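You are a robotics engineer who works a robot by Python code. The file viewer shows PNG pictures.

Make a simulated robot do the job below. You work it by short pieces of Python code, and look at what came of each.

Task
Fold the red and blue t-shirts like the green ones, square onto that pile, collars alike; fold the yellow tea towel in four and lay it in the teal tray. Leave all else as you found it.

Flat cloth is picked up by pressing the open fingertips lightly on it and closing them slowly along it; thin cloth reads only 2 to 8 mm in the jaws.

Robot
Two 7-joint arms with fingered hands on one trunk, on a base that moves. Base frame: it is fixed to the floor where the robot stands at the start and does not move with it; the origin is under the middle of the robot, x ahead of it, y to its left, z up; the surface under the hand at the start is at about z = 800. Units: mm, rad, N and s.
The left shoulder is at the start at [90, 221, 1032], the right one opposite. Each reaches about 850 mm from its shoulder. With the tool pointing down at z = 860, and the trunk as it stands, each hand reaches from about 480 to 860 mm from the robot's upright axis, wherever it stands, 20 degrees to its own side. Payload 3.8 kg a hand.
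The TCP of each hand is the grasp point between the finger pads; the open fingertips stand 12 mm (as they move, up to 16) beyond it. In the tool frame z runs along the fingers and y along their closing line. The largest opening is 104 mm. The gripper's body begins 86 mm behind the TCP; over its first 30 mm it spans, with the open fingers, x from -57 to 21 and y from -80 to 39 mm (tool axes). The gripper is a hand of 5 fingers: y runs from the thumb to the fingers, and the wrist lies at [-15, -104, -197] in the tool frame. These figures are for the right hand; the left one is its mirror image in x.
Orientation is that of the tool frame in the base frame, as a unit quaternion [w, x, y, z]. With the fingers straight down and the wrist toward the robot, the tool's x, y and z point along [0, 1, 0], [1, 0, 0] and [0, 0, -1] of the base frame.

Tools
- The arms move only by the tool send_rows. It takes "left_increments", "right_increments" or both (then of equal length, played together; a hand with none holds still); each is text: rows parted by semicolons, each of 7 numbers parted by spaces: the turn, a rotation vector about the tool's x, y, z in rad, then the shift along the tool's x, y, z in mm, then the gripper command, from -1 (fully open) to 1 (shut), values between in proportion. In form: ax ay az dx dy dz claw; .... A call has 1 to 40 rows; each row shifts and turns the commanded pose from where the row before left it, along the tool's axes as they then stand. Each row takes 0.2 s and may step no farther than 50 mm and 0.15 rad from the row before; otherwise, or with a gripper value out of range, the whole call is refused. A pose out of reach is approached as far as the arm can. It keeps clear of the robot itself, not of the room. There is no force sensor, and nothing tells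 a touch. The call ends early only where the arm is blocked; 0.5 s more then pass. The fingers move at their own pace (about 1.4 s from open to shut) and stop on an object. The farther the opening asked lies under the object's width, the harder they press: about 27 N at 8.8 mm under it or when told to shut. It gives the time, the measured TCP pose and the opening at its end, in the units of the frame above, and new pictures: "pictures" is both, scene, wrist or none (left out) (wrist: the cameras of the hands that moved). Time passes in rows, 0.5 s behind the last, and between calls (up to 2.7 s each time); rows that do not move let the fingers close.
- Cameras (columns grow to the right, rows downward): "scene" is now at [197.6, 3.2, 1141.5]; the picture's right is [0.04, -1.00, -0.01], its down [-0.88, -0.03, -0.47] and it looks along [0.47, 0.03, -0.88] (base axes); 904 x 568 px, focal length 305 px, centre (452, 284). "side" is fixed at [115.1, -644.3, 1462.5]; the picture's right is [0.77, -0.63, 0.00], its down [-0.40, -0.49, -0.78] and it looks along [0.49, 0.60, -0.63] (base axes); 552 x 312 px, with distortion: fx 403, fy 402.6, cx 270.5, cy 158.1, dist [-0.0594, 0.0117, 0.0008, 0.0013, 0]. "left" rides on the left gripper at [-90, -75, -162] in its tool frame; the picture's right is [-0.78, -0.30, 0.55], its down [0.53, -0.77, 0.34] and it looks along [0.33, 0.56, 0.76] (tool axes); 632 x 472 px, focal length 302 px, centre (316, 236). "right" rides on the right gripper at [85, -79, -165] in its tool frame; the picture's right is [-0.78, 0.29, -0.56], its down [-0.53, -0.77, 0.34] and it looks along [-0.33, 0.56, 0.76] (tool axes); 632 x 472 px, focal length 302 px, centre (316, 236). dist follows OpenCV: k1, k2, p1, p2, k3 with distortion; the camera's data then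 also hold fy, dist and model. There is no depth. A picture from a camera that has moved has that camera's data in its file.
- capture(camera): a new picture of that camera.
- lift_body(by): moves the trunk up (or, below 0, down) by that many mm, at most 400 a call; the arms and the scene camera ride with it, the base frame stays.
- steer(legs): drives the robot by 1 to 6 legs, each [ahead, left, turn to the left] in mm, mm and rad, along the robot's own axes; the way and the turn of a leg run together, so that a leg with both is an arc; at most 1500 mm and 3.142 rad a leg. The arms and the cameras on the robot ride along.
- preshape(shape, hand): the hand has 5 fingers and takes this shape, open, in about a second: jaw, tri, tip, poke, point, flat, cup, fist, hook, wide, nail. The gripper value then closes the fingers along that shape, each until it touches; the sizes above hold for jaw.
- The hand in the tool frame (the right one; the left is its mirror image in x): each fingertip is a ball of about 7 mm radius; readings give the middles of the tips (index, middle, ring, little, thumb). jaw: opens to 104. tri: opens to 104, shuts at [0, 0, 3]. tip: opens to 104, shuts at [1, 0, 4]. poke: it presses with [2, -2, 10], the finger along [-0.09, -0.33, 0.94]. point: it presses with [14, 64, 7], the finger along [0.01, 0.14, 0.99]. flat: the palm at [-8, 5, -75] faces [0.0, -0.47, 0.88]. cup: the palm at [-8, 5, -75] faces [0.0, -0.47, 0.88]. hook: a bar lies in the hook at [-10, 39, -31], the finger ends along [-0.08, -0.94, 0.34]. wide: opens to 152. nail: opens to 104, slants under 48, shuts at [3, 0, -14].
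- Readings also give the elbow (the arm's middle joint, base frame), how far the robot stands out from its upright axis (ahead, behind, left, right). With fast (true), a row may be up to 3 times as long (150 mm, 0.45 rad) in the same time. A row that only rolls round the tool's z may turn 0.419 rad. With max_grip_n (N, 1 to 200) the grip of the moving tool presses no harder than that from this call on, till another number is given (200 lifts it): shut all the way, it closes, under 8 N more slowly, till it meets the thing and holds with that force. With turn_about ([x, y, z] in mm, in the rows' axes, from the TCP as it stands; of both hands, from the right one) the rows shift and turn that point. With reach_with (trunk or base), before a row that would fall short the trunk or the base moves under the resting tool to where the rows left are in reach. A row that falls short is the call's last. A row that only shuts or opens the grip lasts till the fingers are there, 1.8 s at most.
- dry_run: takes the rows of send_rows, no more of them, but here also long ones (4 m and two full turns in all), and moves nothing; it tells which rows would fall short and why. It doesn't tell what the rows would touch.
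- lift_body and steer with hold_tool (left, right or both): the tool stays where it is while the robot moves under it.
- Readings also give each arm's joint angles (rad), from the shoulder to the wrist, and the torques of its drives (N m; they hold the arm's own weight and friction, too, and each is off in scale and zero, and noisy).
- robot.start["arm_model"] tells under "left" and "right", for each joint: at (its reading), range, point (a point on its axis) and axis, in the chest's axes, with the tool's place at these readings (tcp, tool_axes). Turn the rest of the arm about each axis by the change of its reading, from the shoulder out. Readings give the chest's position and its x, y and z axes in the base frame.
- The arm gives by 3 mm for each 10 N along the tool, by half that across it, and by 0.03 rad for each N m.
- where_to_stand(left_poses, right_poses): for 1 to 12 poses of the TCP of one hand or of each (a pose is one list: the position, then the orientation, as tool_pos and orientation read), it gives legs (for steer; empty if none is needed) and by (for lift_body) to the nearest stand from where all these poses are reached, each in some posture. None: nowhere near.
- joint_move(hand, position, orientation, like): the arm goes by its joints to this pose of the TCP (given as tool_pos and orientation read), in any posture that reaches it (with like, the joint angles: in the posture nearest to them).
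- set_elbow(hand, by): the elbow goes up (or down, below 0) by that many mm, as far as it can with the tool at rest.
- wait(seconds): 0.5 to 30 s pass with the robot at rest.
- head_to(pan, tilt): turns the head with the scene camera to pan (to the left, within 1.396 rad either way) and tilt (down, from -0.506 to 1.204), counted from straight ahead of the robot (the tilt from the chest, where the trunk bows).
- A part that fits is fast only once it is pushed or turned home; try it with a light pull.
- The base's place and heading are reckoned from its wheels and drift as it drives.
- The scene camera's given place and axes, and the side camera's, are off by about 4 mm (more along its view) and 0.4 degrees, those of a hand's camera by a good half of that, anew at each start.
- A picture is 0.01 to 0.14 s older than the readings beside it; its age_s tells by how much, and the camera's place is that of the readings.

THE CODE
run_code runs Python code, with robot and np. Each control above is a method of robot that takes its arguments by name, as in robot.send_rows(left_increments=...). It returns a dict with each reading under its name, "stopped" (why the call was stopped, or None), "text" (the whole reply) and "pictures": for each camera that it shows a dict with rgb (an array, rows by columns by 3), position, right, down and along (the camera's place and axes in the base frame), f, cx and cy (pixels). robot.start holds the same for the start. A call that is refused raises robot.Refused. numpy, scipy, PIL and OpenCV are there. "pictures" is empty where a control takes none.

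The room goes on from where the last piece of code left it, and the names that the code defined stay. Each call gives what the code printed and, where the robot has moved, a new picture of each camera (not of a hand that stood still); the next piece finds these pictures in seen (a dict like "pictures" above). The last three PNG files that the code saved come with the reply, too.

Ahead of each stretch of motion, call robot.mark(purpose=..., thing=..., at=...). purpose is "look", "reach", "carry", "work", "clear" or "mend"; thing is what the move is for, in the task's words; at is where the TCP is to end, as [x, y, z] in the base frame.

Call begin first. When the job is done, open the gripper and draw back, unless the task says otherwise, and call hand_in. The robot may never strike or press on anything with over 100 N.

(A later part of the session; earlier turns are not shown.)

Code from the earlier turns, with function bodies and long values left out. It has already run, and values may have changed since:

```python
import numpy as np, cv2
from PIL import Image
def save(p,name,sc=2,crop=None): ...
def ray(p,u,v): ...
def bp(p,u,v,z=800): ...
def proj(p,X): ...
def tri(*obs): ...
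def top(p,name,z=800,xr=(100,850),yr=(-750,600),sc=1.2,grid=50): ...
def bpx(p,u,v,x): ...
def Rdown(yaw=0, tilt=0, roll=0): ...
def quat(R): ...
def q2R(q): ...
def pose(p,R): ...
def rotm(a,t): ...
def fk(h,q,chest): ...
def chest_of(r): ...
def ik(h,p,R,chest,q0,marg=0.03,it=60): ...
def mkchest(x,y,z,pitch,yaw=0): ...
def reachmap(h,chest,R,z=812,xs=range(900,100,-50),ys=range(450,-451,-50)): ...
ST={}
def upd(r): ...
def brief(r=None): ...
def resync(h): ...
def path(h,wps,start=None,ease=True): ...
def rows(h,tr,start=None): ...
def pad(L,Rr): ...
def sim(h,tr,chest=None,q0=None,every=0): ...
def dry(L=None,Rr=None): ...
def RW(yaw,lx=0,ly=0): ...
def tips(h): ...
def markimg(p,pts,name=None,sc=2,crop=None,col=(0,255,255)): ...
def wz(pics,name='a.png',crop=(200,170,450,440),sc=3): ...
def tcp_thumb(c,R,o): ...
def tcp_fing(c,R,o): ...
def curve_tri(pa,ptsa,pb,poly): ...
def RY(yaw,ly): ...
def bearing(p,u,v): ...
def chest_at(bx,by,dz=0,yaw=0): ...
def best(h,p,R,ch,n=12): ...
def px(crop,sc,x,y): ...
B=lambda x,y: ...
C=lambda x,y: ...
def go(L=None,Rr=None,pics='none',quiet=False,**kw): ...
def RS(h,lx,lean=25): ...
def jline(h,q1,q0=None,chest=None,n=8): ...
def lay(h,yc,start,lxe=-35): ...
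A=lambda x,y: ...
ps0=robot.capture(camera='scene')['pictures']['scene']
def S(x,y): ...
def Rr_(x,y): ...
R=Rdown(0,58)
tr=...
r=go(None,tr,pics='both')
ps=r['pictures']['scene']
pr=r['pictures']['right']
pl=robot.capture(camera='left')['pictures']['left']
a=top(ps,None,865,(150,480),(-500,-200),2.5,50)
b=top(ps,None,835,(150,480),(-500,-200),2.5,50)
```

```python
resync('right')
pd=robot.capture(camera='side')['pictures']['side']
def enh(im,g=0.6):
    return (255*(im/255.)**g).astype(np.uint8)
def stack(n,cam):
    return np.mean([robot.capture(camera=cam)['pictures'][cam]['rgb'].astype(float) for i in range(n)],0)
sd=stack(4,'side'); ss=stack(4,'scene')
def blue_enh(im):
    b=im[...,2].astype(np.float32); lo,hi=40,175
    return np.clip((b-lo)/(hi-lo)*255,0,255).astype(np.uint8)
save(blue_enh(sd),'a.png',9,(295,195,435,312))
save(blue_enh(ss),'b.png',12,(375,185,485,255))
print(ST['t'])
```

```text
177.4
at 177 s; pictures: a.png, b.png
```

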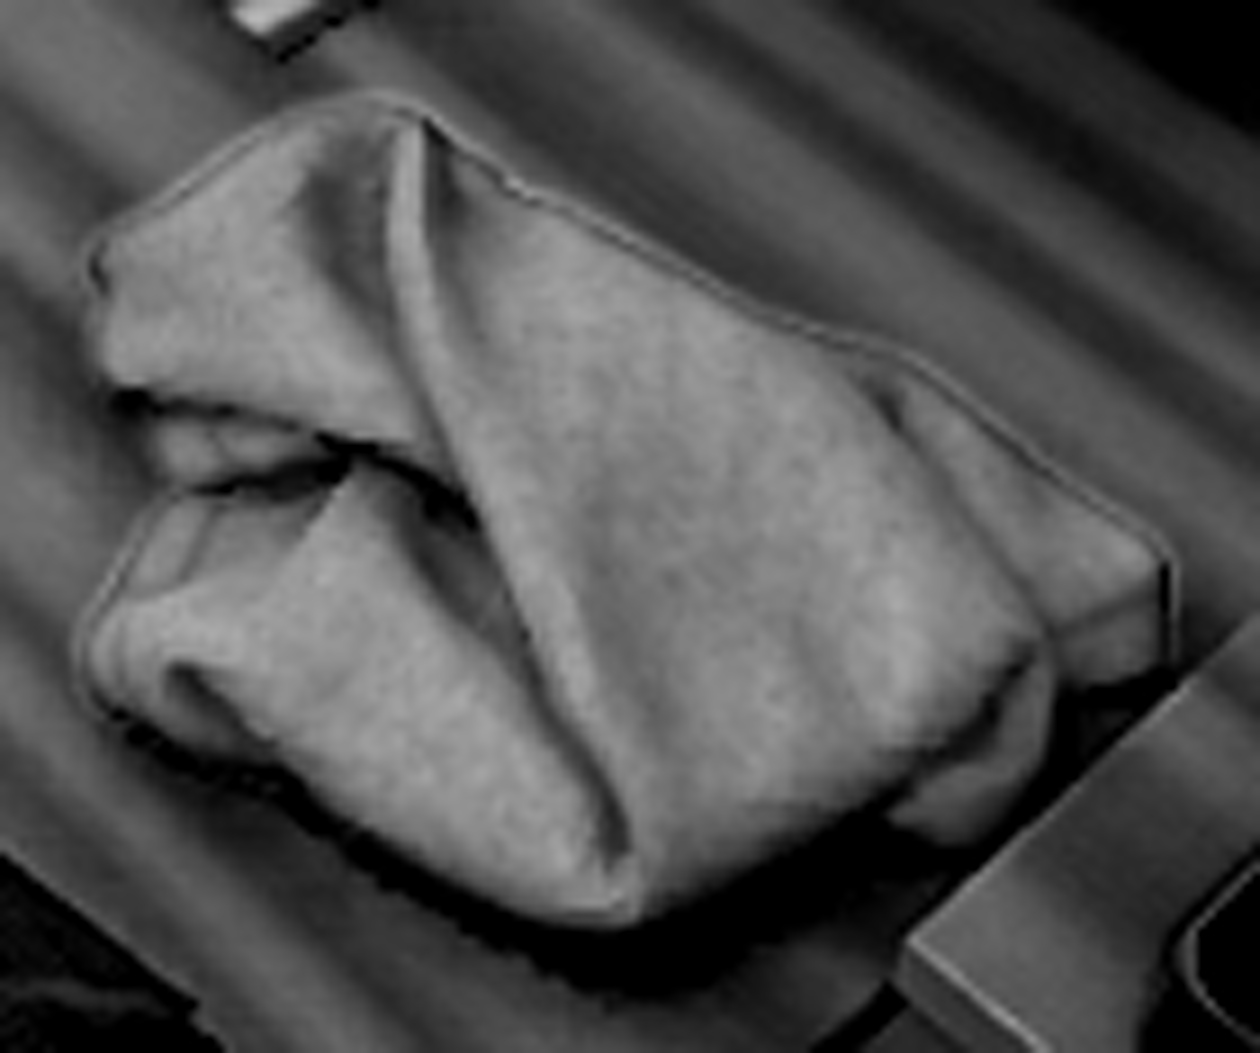

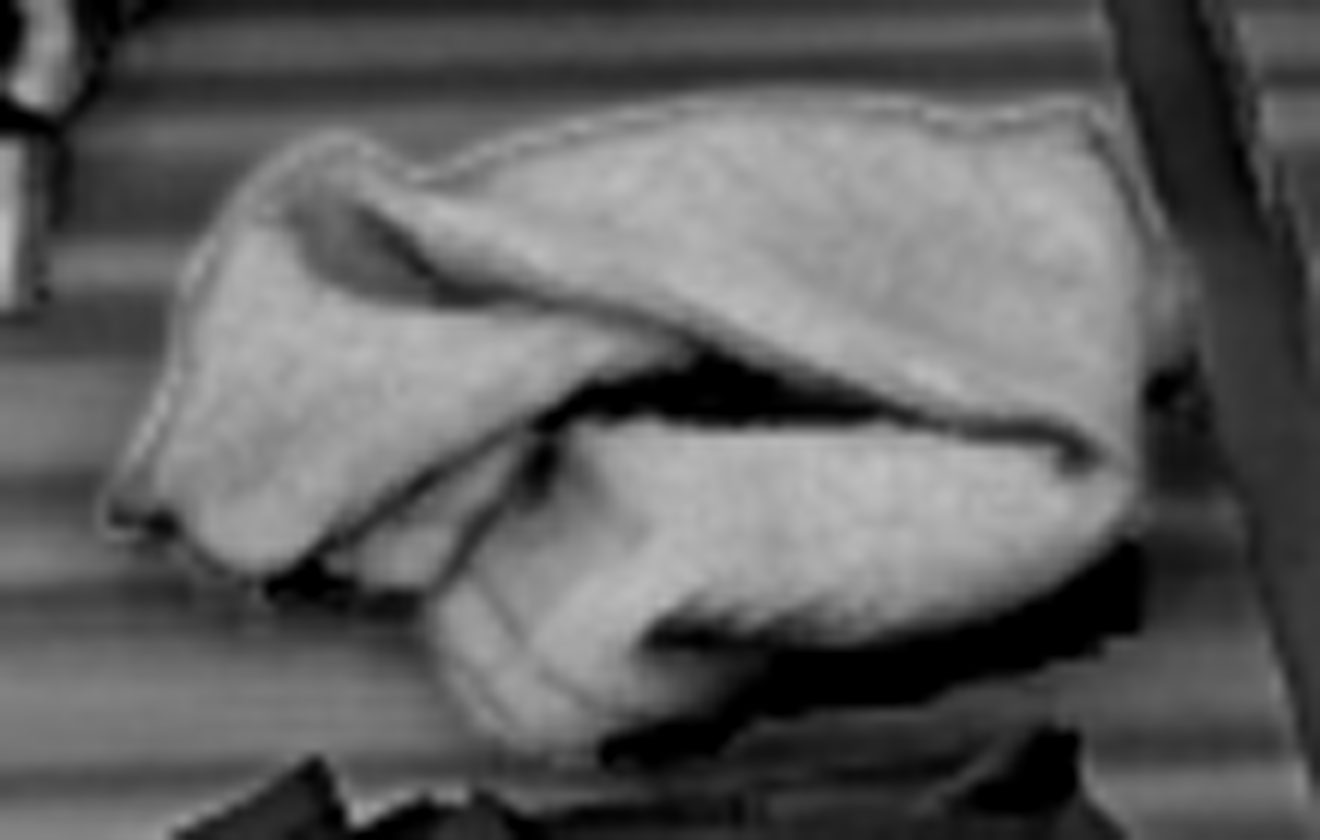

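```python
Rr=path('right',[(8,(215,-560,1000),Rdown(0,5),70)])
L=path('left',[(8,(215,-110,1000),Rdown(-20,10),70)])
qr=sim('right',Rr,every=2); ql=sim('left',L,every=2)
print(rows('left',L)[1],rows('right',Rr)[1])
print(ST['stands out'],ST['robot x, y, heading'])
```

```text
0 [ 168. -445.  916.] [-0.09  0.74 -0.67  2.48 -0.74 -1.01  1.14] elb [-217. -732.  942.] wr [ -27. -468.  988.]
2 [ 182. -478.  940.] [-0.1   0.36 -0.32  2.48 -0.23 -1.1   0.49] elb [-225. -643.  894.] wr [  27. -493. 1044.]
4 [ 197. -516.  968.] [ 0.15  0.09 -0.07  2.48  0.03 -1.58  0.09] elb [-154. -572.  880.] wr [  62. -536. 1125.]
6 [ 211. -549.  992.] [ 0.36  0.08  0.04  2.43  0.1  -1.88  0.03] elb [ -95. -573.  894.] wr [  80. -566. 1173.]
right sim bad [(0, np.float64(0.058)), (1, np.float64(0.099)), (2, np.float64(0.124)), (3, np.float64(0.114)), (4, np.float64(0.073)), (5, np.float64(0.017))] min elbow z 880 q end [ 0.44  0.09  0.07  2.38  0.12 -1.97  0.02]
0 [ 325. -164.  874.] [ 0.77  0.6  -0.45  1.26  1.75 -1.34 -1.26] elb [-17.  48. 989.] wr [ 310.   11. 1012.]
2 [ 294. -149.  910.] [ 0.57  0.83 -0.37  1.7   1.63 -1.09 -0.8 ] elb [-74. 101. 996.] wr [ 235.    7. 1059.]
4 [ 257. -131.  952.] [ 0.41  1.09 -0.28  2.09  1.34 -0.93 -0.14] elb [-119.  149. 1042.] wr [ 158.  -13. 1115.]
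6 [ 225. -115.  988.] [ 0.35  1.25 -0.18  2.32  1.09 -1.04  0.41] elb [-137.  169. 1082.] wr [ 105.  -39. 1161.]
left sim bad [] min elbow z 988 q end [ 0.37  1.28 -0.16  2.38  1.04 -1.13  0.55]
[np.float64(29.689774648131525), np.float64(0.17914565921347247)] [np.float64(25.29898539985277), np.float64(0.10120765498595131)]
[630.0, 340.0, 420.0, 490.0] [-233.5, -328.0, -0.007]
at 177 s; pictures: none, as the robot has not moved
```

```python
Rr=path('right',[(4,(215,-505,955),Rdown(3,22),66),(5,(262,-620,985),Rdown(0,0),70)])
L=path('left',[(9,(270,-110,1000),Rdown(-25,10),70)])
qr=sim('right',Rr); ql=sim('left',L)
robot.mark(purpose='reach',thing='blue t-shirt',at=[475,-292,985])
go(L,Rr)
r=robot.steer(legs=[[212,330,0.007]]); brief(r)
resync('left');resync('right')
r=robot.head_to(pan=-0.15,tilt=0.85); upd(r)
ps=r['pictures']['scene']
pr=robot.capture(camera='right')['pictures']['right']
save(pr,'a.png',2.5)
```

```text
right sim bad [(0, np.float64(0.065)), (1, np.float64(0.082)), (2, np.float64(0.07)), (3, np.float64(0.032))] min elbow z 909 q end [ 0.52  0.58  0.    2.1   0.58 -1.78  0.28]
left sim bad [] min elbow z 990 q end [ 0.63  1.08 -0.35  2.15  1.07 -1.18  0.3 ]
NOTE ['right hand out of reach, approached as far as the arm can: row 1 (row 1: joint 4 at its end (1 is at the shoulder); short by 23.0 mm and 0.087 rad)', "left joints allow a turn about the tool's z of: [1.222, -4.014]", "right joints allow a turn about the tool's z of: [1.396, 0.0]"]
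STOPPED/OFF None [('left', [330.4, -166.2, 872.4]), ('right', [167.1, -435.3, 908.8])]
Traceback (most recent call last):
  File "code94", line 5, in <module>
    go(L,Rr)
    ~~^^^^^^
  File "code63", line 22, in go
    raise RuntimeError('stopped')
RuntimeError: stopped
at 178 s; pictures: scene, right, left, side
```

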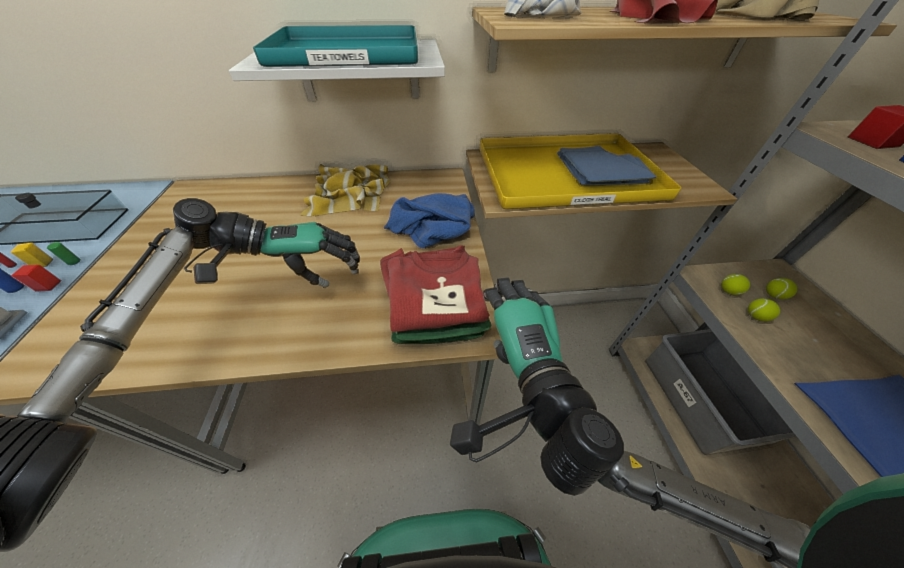

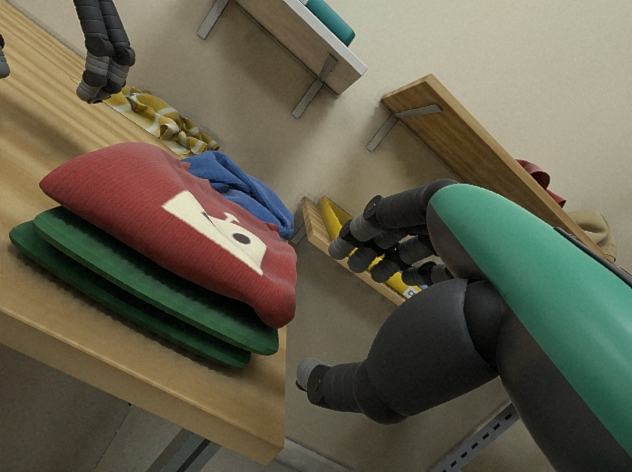

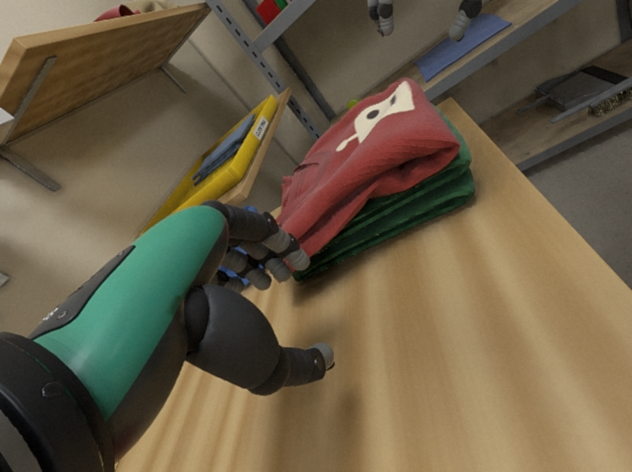

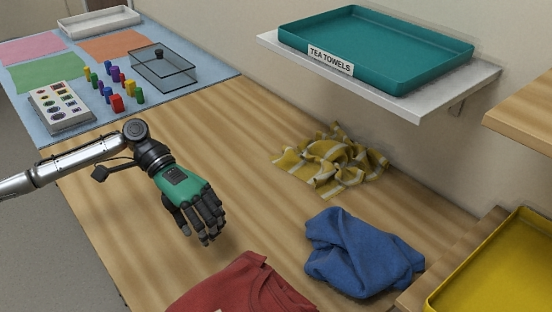

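```python
resync('left');resync('right')
def simok(h,tr,chest=None,q0=None):
    q=np.array(q0 if q0 is not None else ST[h+'_joint angles']); chest=chest or chest_of(ST); bad=[]; ez=1e9
    for i,(p,R,o) in enumerate(tr):
        q,e,pts=ik(h,p,R,chest,q)
        if e>3e-3: bad.append((i,round(float(e),3)))
        ez=min(ez,pts[3][2])
    return bad,q,ez
def sgo(L=None,Rr=None,**kw):
    for h,tr in(('left',L),('right',Rr)):
        if tr:
            bad,q,ez=simok(h,tr)
            assert not bad,(h,bad)
    return go(L,Rr,**kw)
Rr=path('right',[(3,(225,-462,935),Rdown(4,30),62),(3,(258,-540,968),Rdown(2,14),66),(4,(262,-620,985),Rdown(0,0),70)])
L=path('left',[(10,(270,-110,1000),Rdown(-25,10),70)])
qr=sim('right',Rr,every=1); dry(L,Rr)
```

```text
0 [ 189. -439.  917.] [ 0.06  0.79 -0.72  2.48 -0.6  -1.1   1.13] elb [-183. -741.  948.] wr [ -10. -467. 1005.]
1 [ 209. -449.  926.] [ 0.14  0.79 -0.65  2.48 -0.37 -1.15  1.03] elb [-164. -743.  952.] wr [  14. -478. 1030.]
2 [ 225. -462.  935.] [ 0.23  0.81 -0.59  2.47 -0.16 -1.2   0.96] elb [-145. -748.  960.] wr [  37. -490. 1054.]
3 [ 239. -483.  946.] [ 0.32  0.83 -0.51  2.43  0.08 -1.27  0.89] elb [-125. -755.  972.] wr [  63. -509. 1082.]
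4 [ 252. -513.  959.] [ 0.4   0.88 -0.42  2.38  0.32 -1.32  0.82] elb [-113. -766.  989.] wr [  89. -535. 1110.]
5 [ 258. -540.  968.] [ 0.46  0.92 -0.36  2.32  0.5  -1.37  0.75] elb [-104. -774. 1004.] wr [ 109. -560. 1134.]
6 [ 260. -562.  974.] [ 0.49  0.95 -0.31  2.27  0.62 -1.4   0.71] elb [-103. -781. 1015.] wr [ 121. -581. 1149.]
7 [ 261. -583.  979.] [ 0.52  0.98 -0.27  2.22  0.73 -1.44  0.66] elb [-101. -786. 1024.] wr [ 133. -601. 1163.]
8 [ 262. -602.  983.] [ 0.55  0.99 -0.25  2.16  0.81 -1.48  0.61] elb [ -97. -789. 1032.] wr [ 146. -619. 1174.]
9 [ 262. -620.  985.] [ 0.59  1.   -0.24  2.1   0.87 -1.52  0.57] elb [ -94. -791. 1038.] wr [ 158. -635. 1182.]
right sim bad [(0, np.float64(0.016)), (1, np.float64(0.003))] min elbow z 948 q end [ 0.59  1.   -0.24  2.1   0.87 -1.52  0.57]
left 10 max step [18.842  0.124]
right 10 max step [34.323  0.094]
every row is in reach
left fingertips at the last pose, as now bent (base frame): [[297.0, -129.0, 1002.0], [305.0, -113.0, 1002.0], [311.0, -98.0, 1005.0], [318.0, -84.0, 1018.0], [240.0, -95.0, 991.0]]
right fingertips at the last pose, as now bent (base frame): [[300.0, -614.0, 981.0], [300.0, -631.0, 981.0], [300.0, -648.0, 985.0], [303.0, -663.0, 997.0], [223.0, -620.0, 982.0]]
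at 178 s; pictures: scene, side
```

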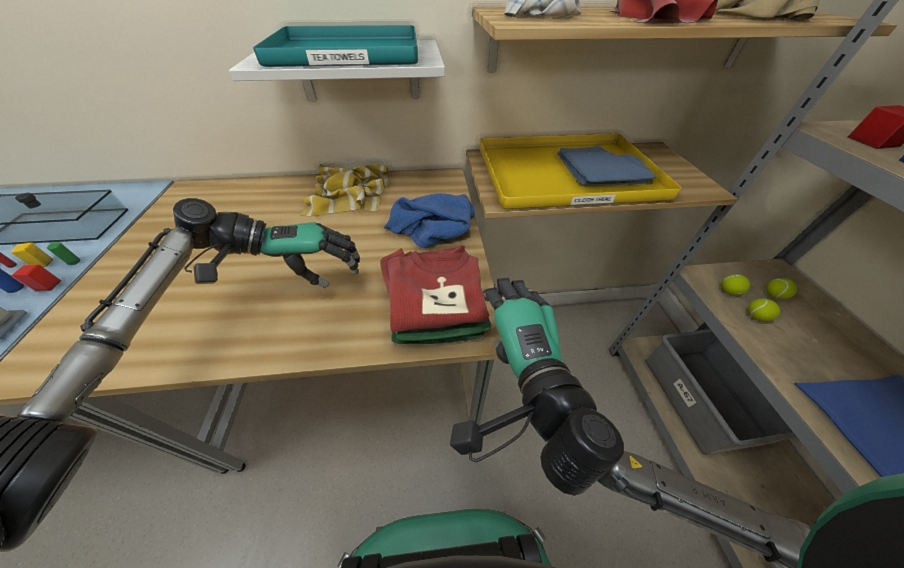

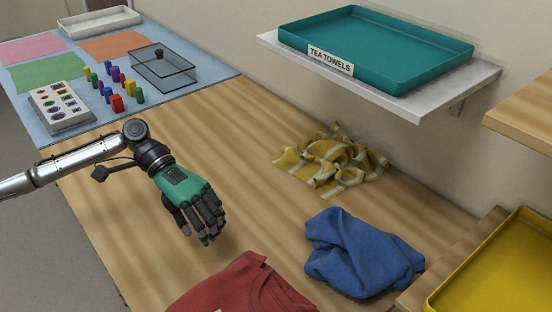

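```python
Rr=path('right',[(3,(228,-462,935),Rdown(4,30),62),(3,(260,-535,968),Rdown(2,14),66),(4,(262,-595,985),Rdown(0,0),70)])
robot.mark(purpose='reach',thing='blue t-shirt',at=[475,-265,985])
go(L,Rr)
r=robot.steer(legs=[[210,330,0.007]]); brief(r)
resync('left');resync('right')
r=robot.head_to(pan=-0.2,tilt=0.85); upd(r)
ps=r['pictures']['scene']
pr=robot.capture(camera='right')['pictures']['right']
save(pr,'a.png',2.5)
```

```text
NOTE ["left joints allow a turn about the tool's z of: [3.316, -2.443]", "right joints allow a turn about the tool's z of: [2.269, -3.491]"]
left at [270.3, -109.0, 999.7] err [ 0.3  1.  -0.3] rot [-0.001 -0.004 -0.002] open 70.7 tau [9.21, 8.26, 7.64, 1.3, -0.2, 1.12, -0.13]
right at [261.6, -595.4, 984.7] err [-0.4 -0.4 -0.3] rot [-0.001 -0.001  0.003] open 68.5 tau [9.65, 6.3, 5.9, 2.05, -0.49, 0.41, 0.2]
t 183.3 stopped None base [-19.9, 13.5, 0.009] chest [-15.9, 11.1, 1173.1] [0.9931, 0.005, -0.1175]
left [481.7, 234.3, 1000.2] [0.074, 0.838, 0.539, 0.046] open 70.7 elb [116.8, 485.1, 1049.2] q [0.606, 1.061, -0.314, 2.15, 1.072, -1.201, 0.286] tau [10.14, 7.67, 7.26, 1.67, -0.32, 0.93, 0.0]
right [478.5, -251.3, 984.7] [0.002, 0.702, 0.712, 0.001] open 68.5 elb [139.0, -445.1, 1036.9] q [0.661, 0.981, -0.337, 2.129, 0.843, -1.546, 0.63] tau [9.18, 6.98, 6.21, 2.21, -0.37, 0.53, 0.17]
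at 184 s; pictures: scene, right, left, side, a.png
```

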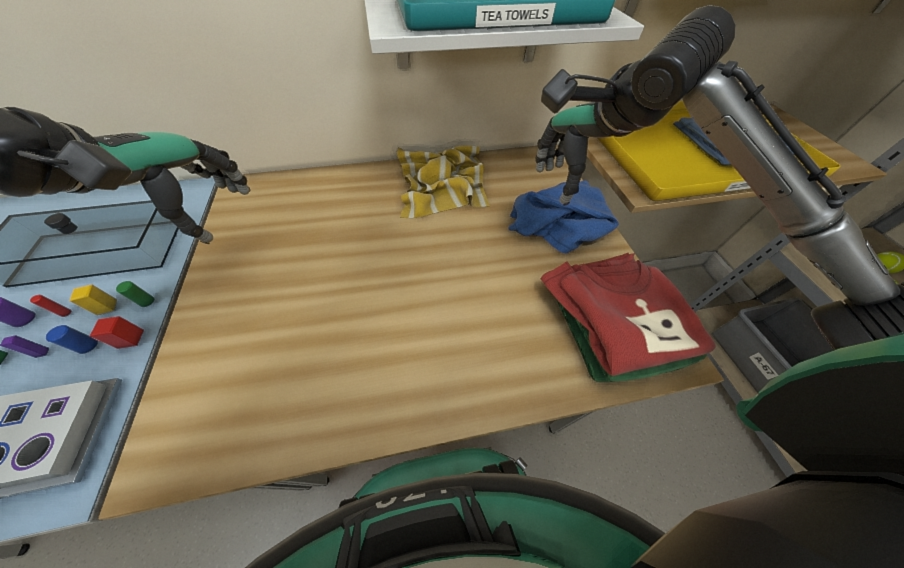

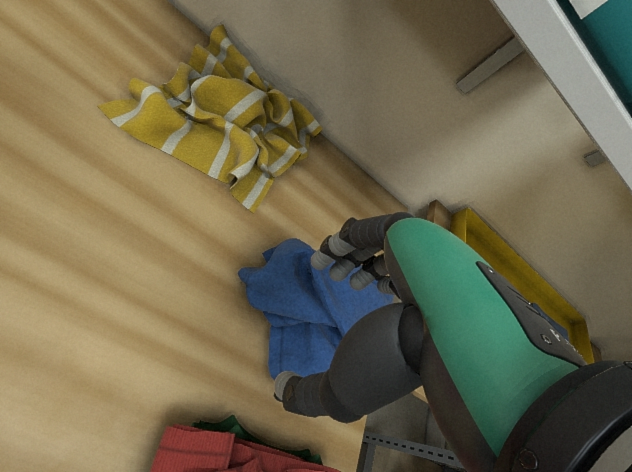

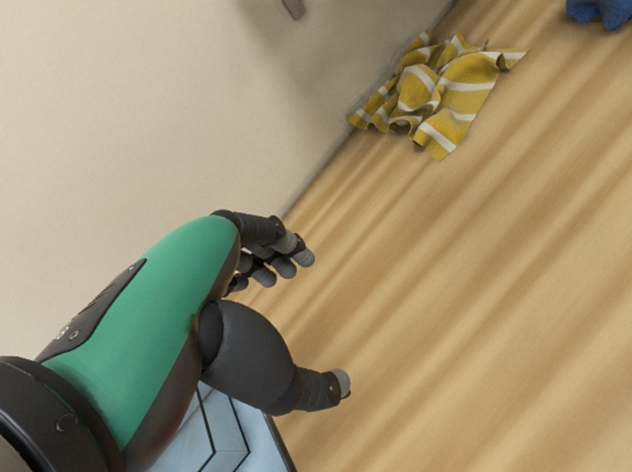

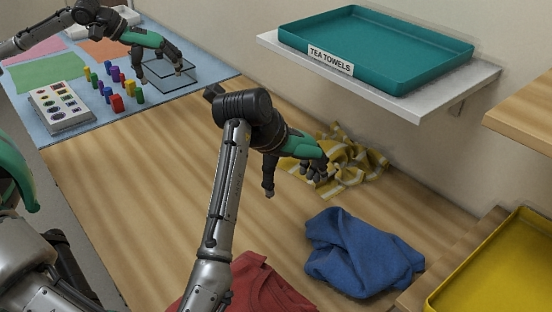

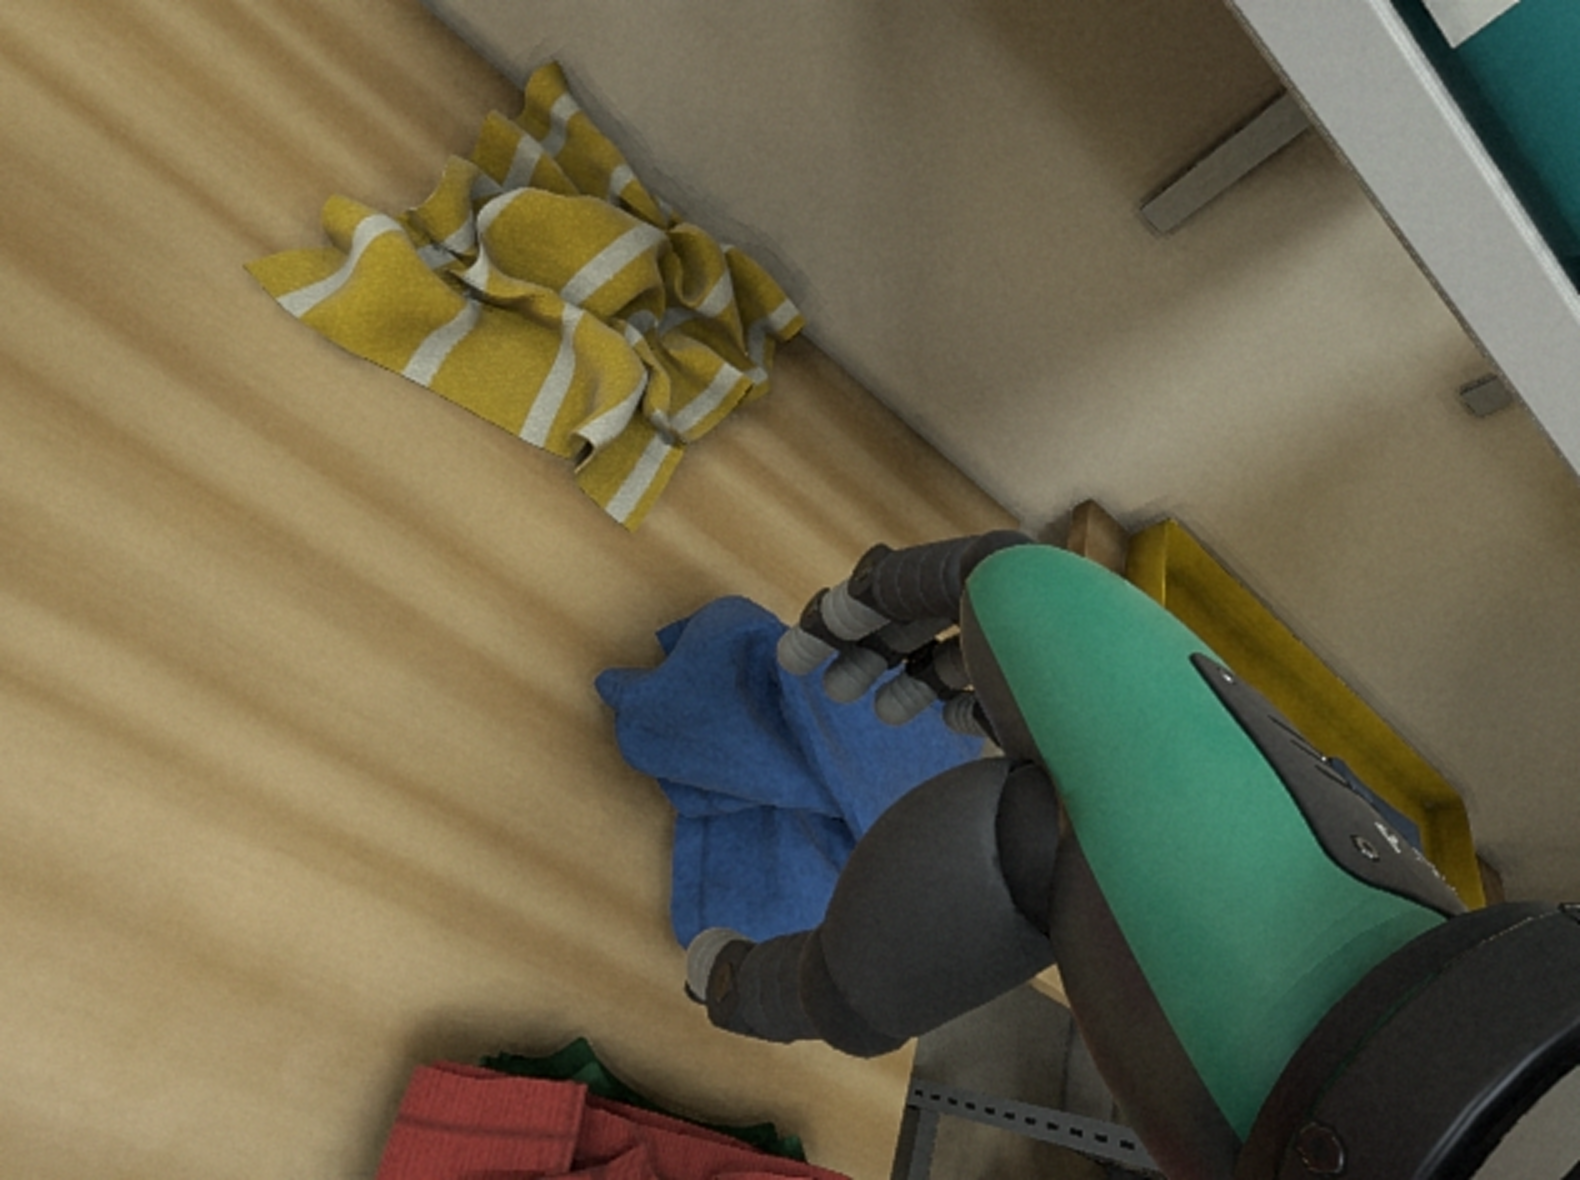

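```python
sr=stack(4,'right'); s2=stack(4,'scene')
def be(im,lo=40,hi=175): return np.clip((im[...,2].astype(np.float32)-lo)/(hi-lo)*255,0,255).astype(np.uint8)
save(be(sr,50,160),'a.png',7,(225,225,400,400))
save(be(s2,40,190),'b.png',11,(500,172,625,262))
print(tri((ps0,420,247),(pd,306,272)))
```

```text
(array([ 464.5, -325.8,  805.5]), [array([1.1, 1.1]), array([-0.1, -1.9])])
at 184 s; pictures: a.png, b.png
```

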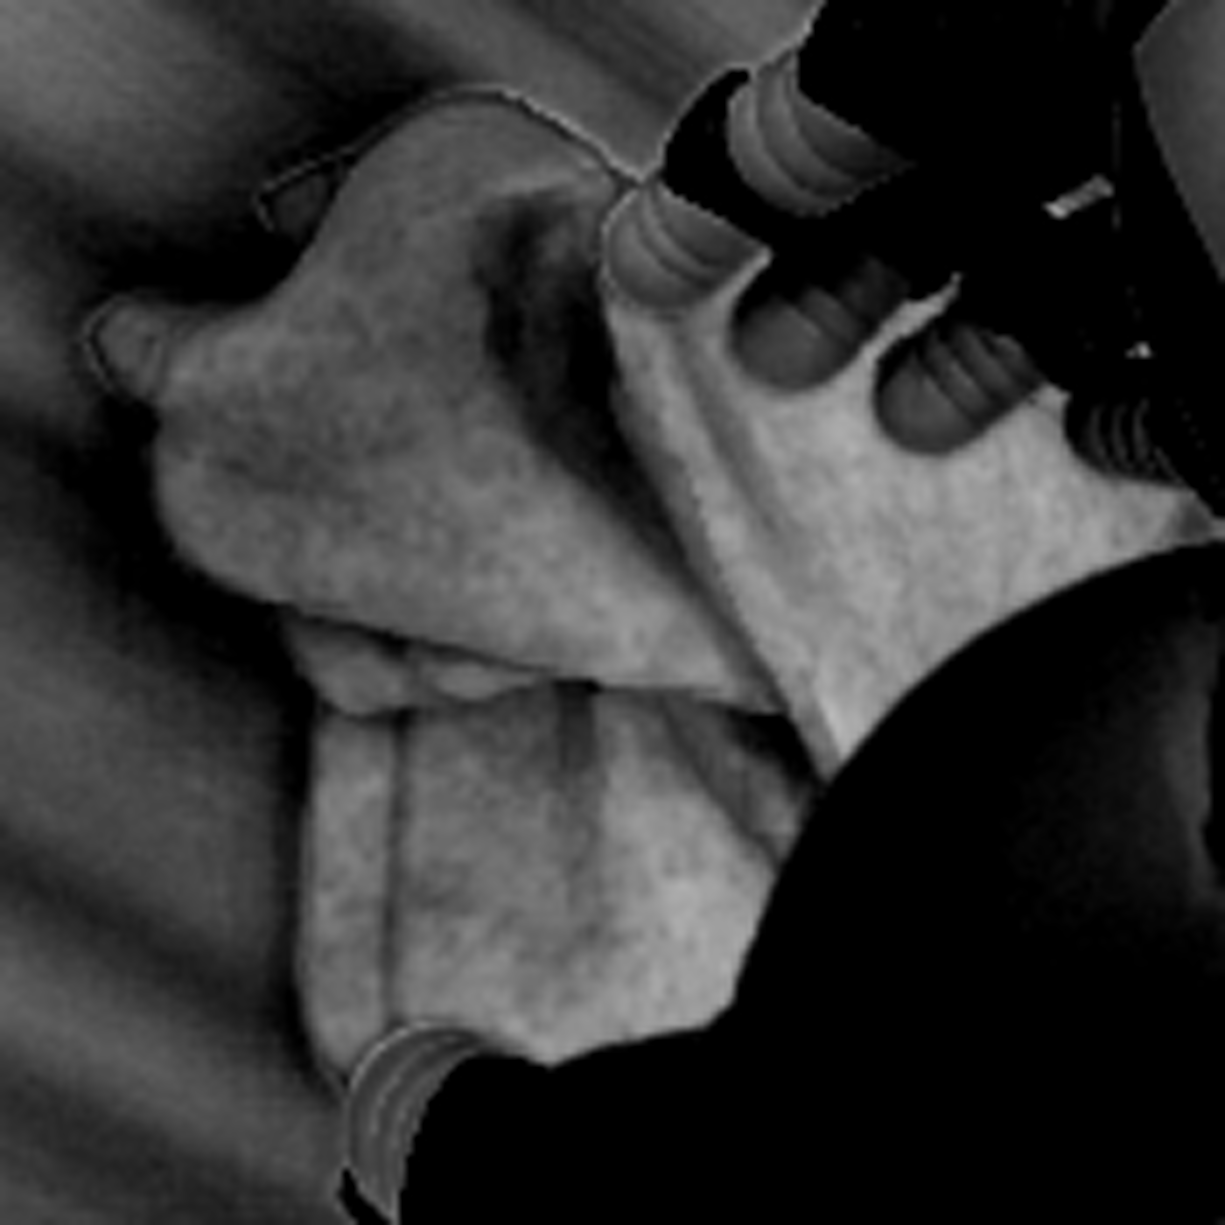

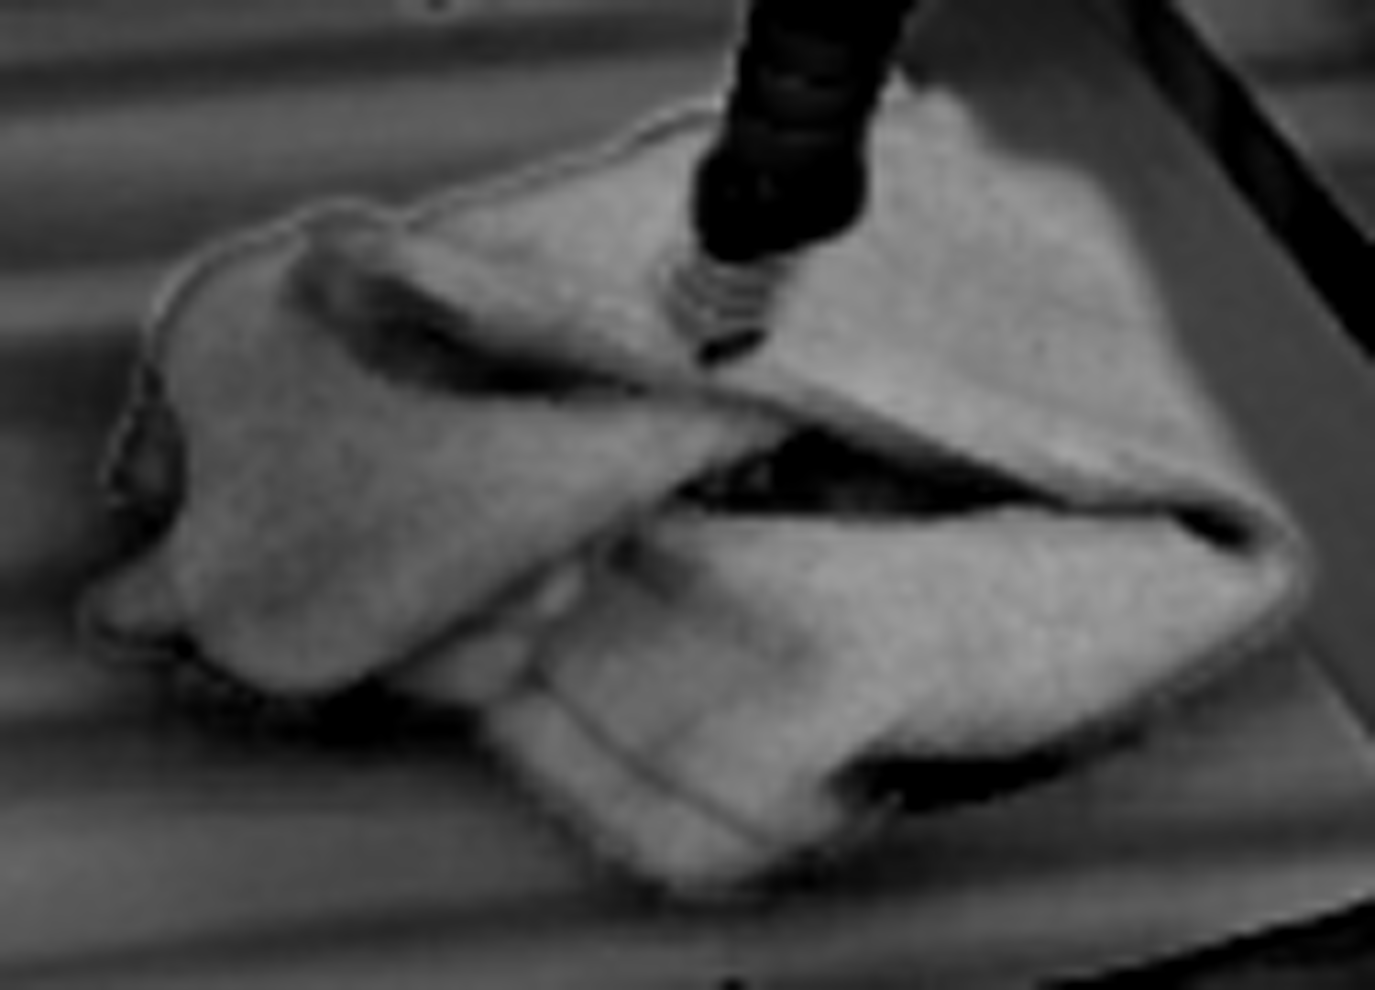

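```python
def A(x,y): return (pr,225+x/7-0.5+7,225+y/7-0.5)
def B(x,y): return (ps,500+x/11-0.5,172+y/11-0.5)
print('tip',tri(A(90,345),B(82,618)))
print('tip root',tri(A(160,400),B(185,648)))
print('far small corner',tri(A(265,215),B(115,490)))
print('pleat',tri(A(405,715),B(535,680)))
print('lobe',tri(A(175,545),B(280,685)))
for q in (A(90,345),B(82,618),A(265,215),B(115,490)): print([bp(*q,z).round() for z in (803,815,830)])
pl=robot.capture(camera='left')['pictures']['left']; sl=stack(3,'left')
save(be(sl,30,170),'a.png',14,(555,0,632,45))
```

```text
tip (array([ 550.7, -229.8,  814.1]), [array([-2.2, -3.2]), array([2.1, 0.4])])
tip root (array([ 553. , -251.5,  800.6]), [array([-0.6, -0.9]), array([0.6, 0.1])])
far small corner (array([ 593.9, -250.5,  805.6]), [array([-1.4, -2.1]), array([1.4, 0.3])])
pleat (array([ 520.8, -311.2,  814. ]), [array([-1.2, -1.1]), array([ 0.9, -0.1])])
lobe (array([ 526.3, -260. ,  815.7]), [array([-1.2, -1.4]), array([1. , 0.1])])
[array([ 553., -236.,  803.]), array([ 548., -234.,  815.]), array([ 542., -230.,  830.])]
[array([ 563., -231.,  803.]), array([ 552., -225.,  815.]), array([ 538., -218.,  830.])]
[array([ 594., -254.,  803.]), array([ 587., -251.,  815.]), array([ 579., -247.,  830.])]
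[array([ 598., -249.,  803.]), array([ 586., -243.,  815.]), array([ 571., -235.,  830.])]
at 184 s; pictures: a.png
```

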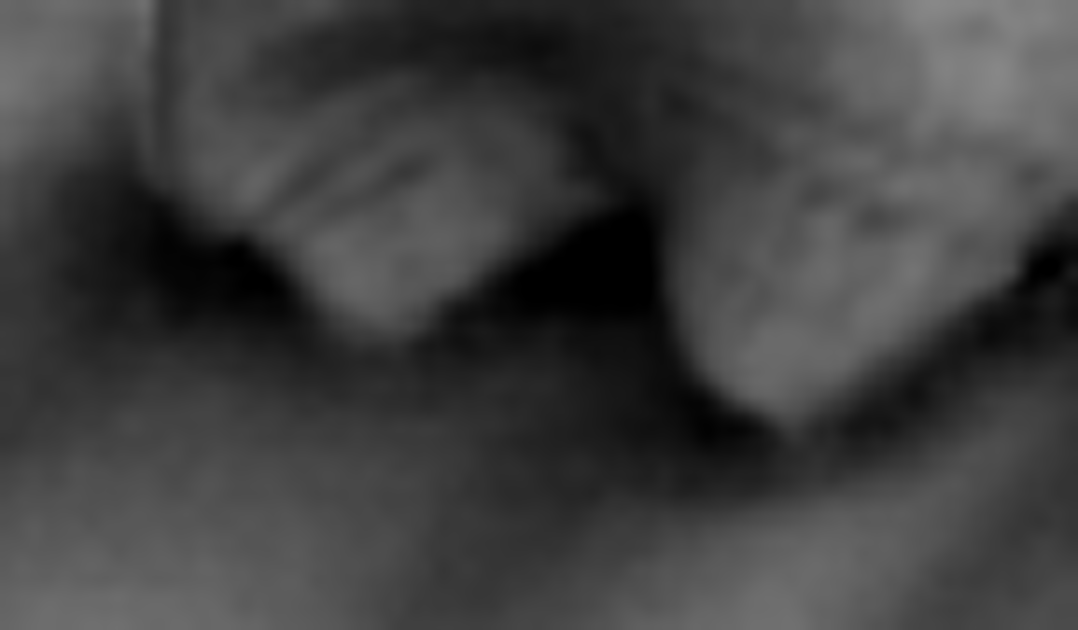

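```python
R=RW(-15,0,-22)
tr=path('right',[(7,(562,-222,872),R,46)])
print(simok('right',tr))
robot.mark(purpose='reach',thing='blue t-shirt',at=[562,-235,815])
r=sgo(None,tr,pics='both')
pr1=r['pictures']['right']; ps=r['pictures']['scene']
sr=stack(3,'right')
markimg(pr1,[(594,-250,805),(550,-230,814)],'a.png',2.5)
save(be(sr,30,160),'b.png',5,(180,180,440,420))
```

```text
([], array([ 0.87124376,  0.59120003, -0.85707116,  1.70210586,  0.1171262 ,
       -1.63374143,  0.81020684]), np.float64(995.8435151367715))
NOTE ["right joints allow a turn about the tool's z of: [1.92, -2.443]"]
right at [561.9, -220.9, 871.3] err [-0.1  1.1 -0.7] rot [-0.001 -0.001  0.002] open 45.5 tau [13.04, 1.69, 5.57, 3.21, -0.81, 0.09, 0.16]
at 186 s; pictures: scene, right, side, a.png, b.png
```

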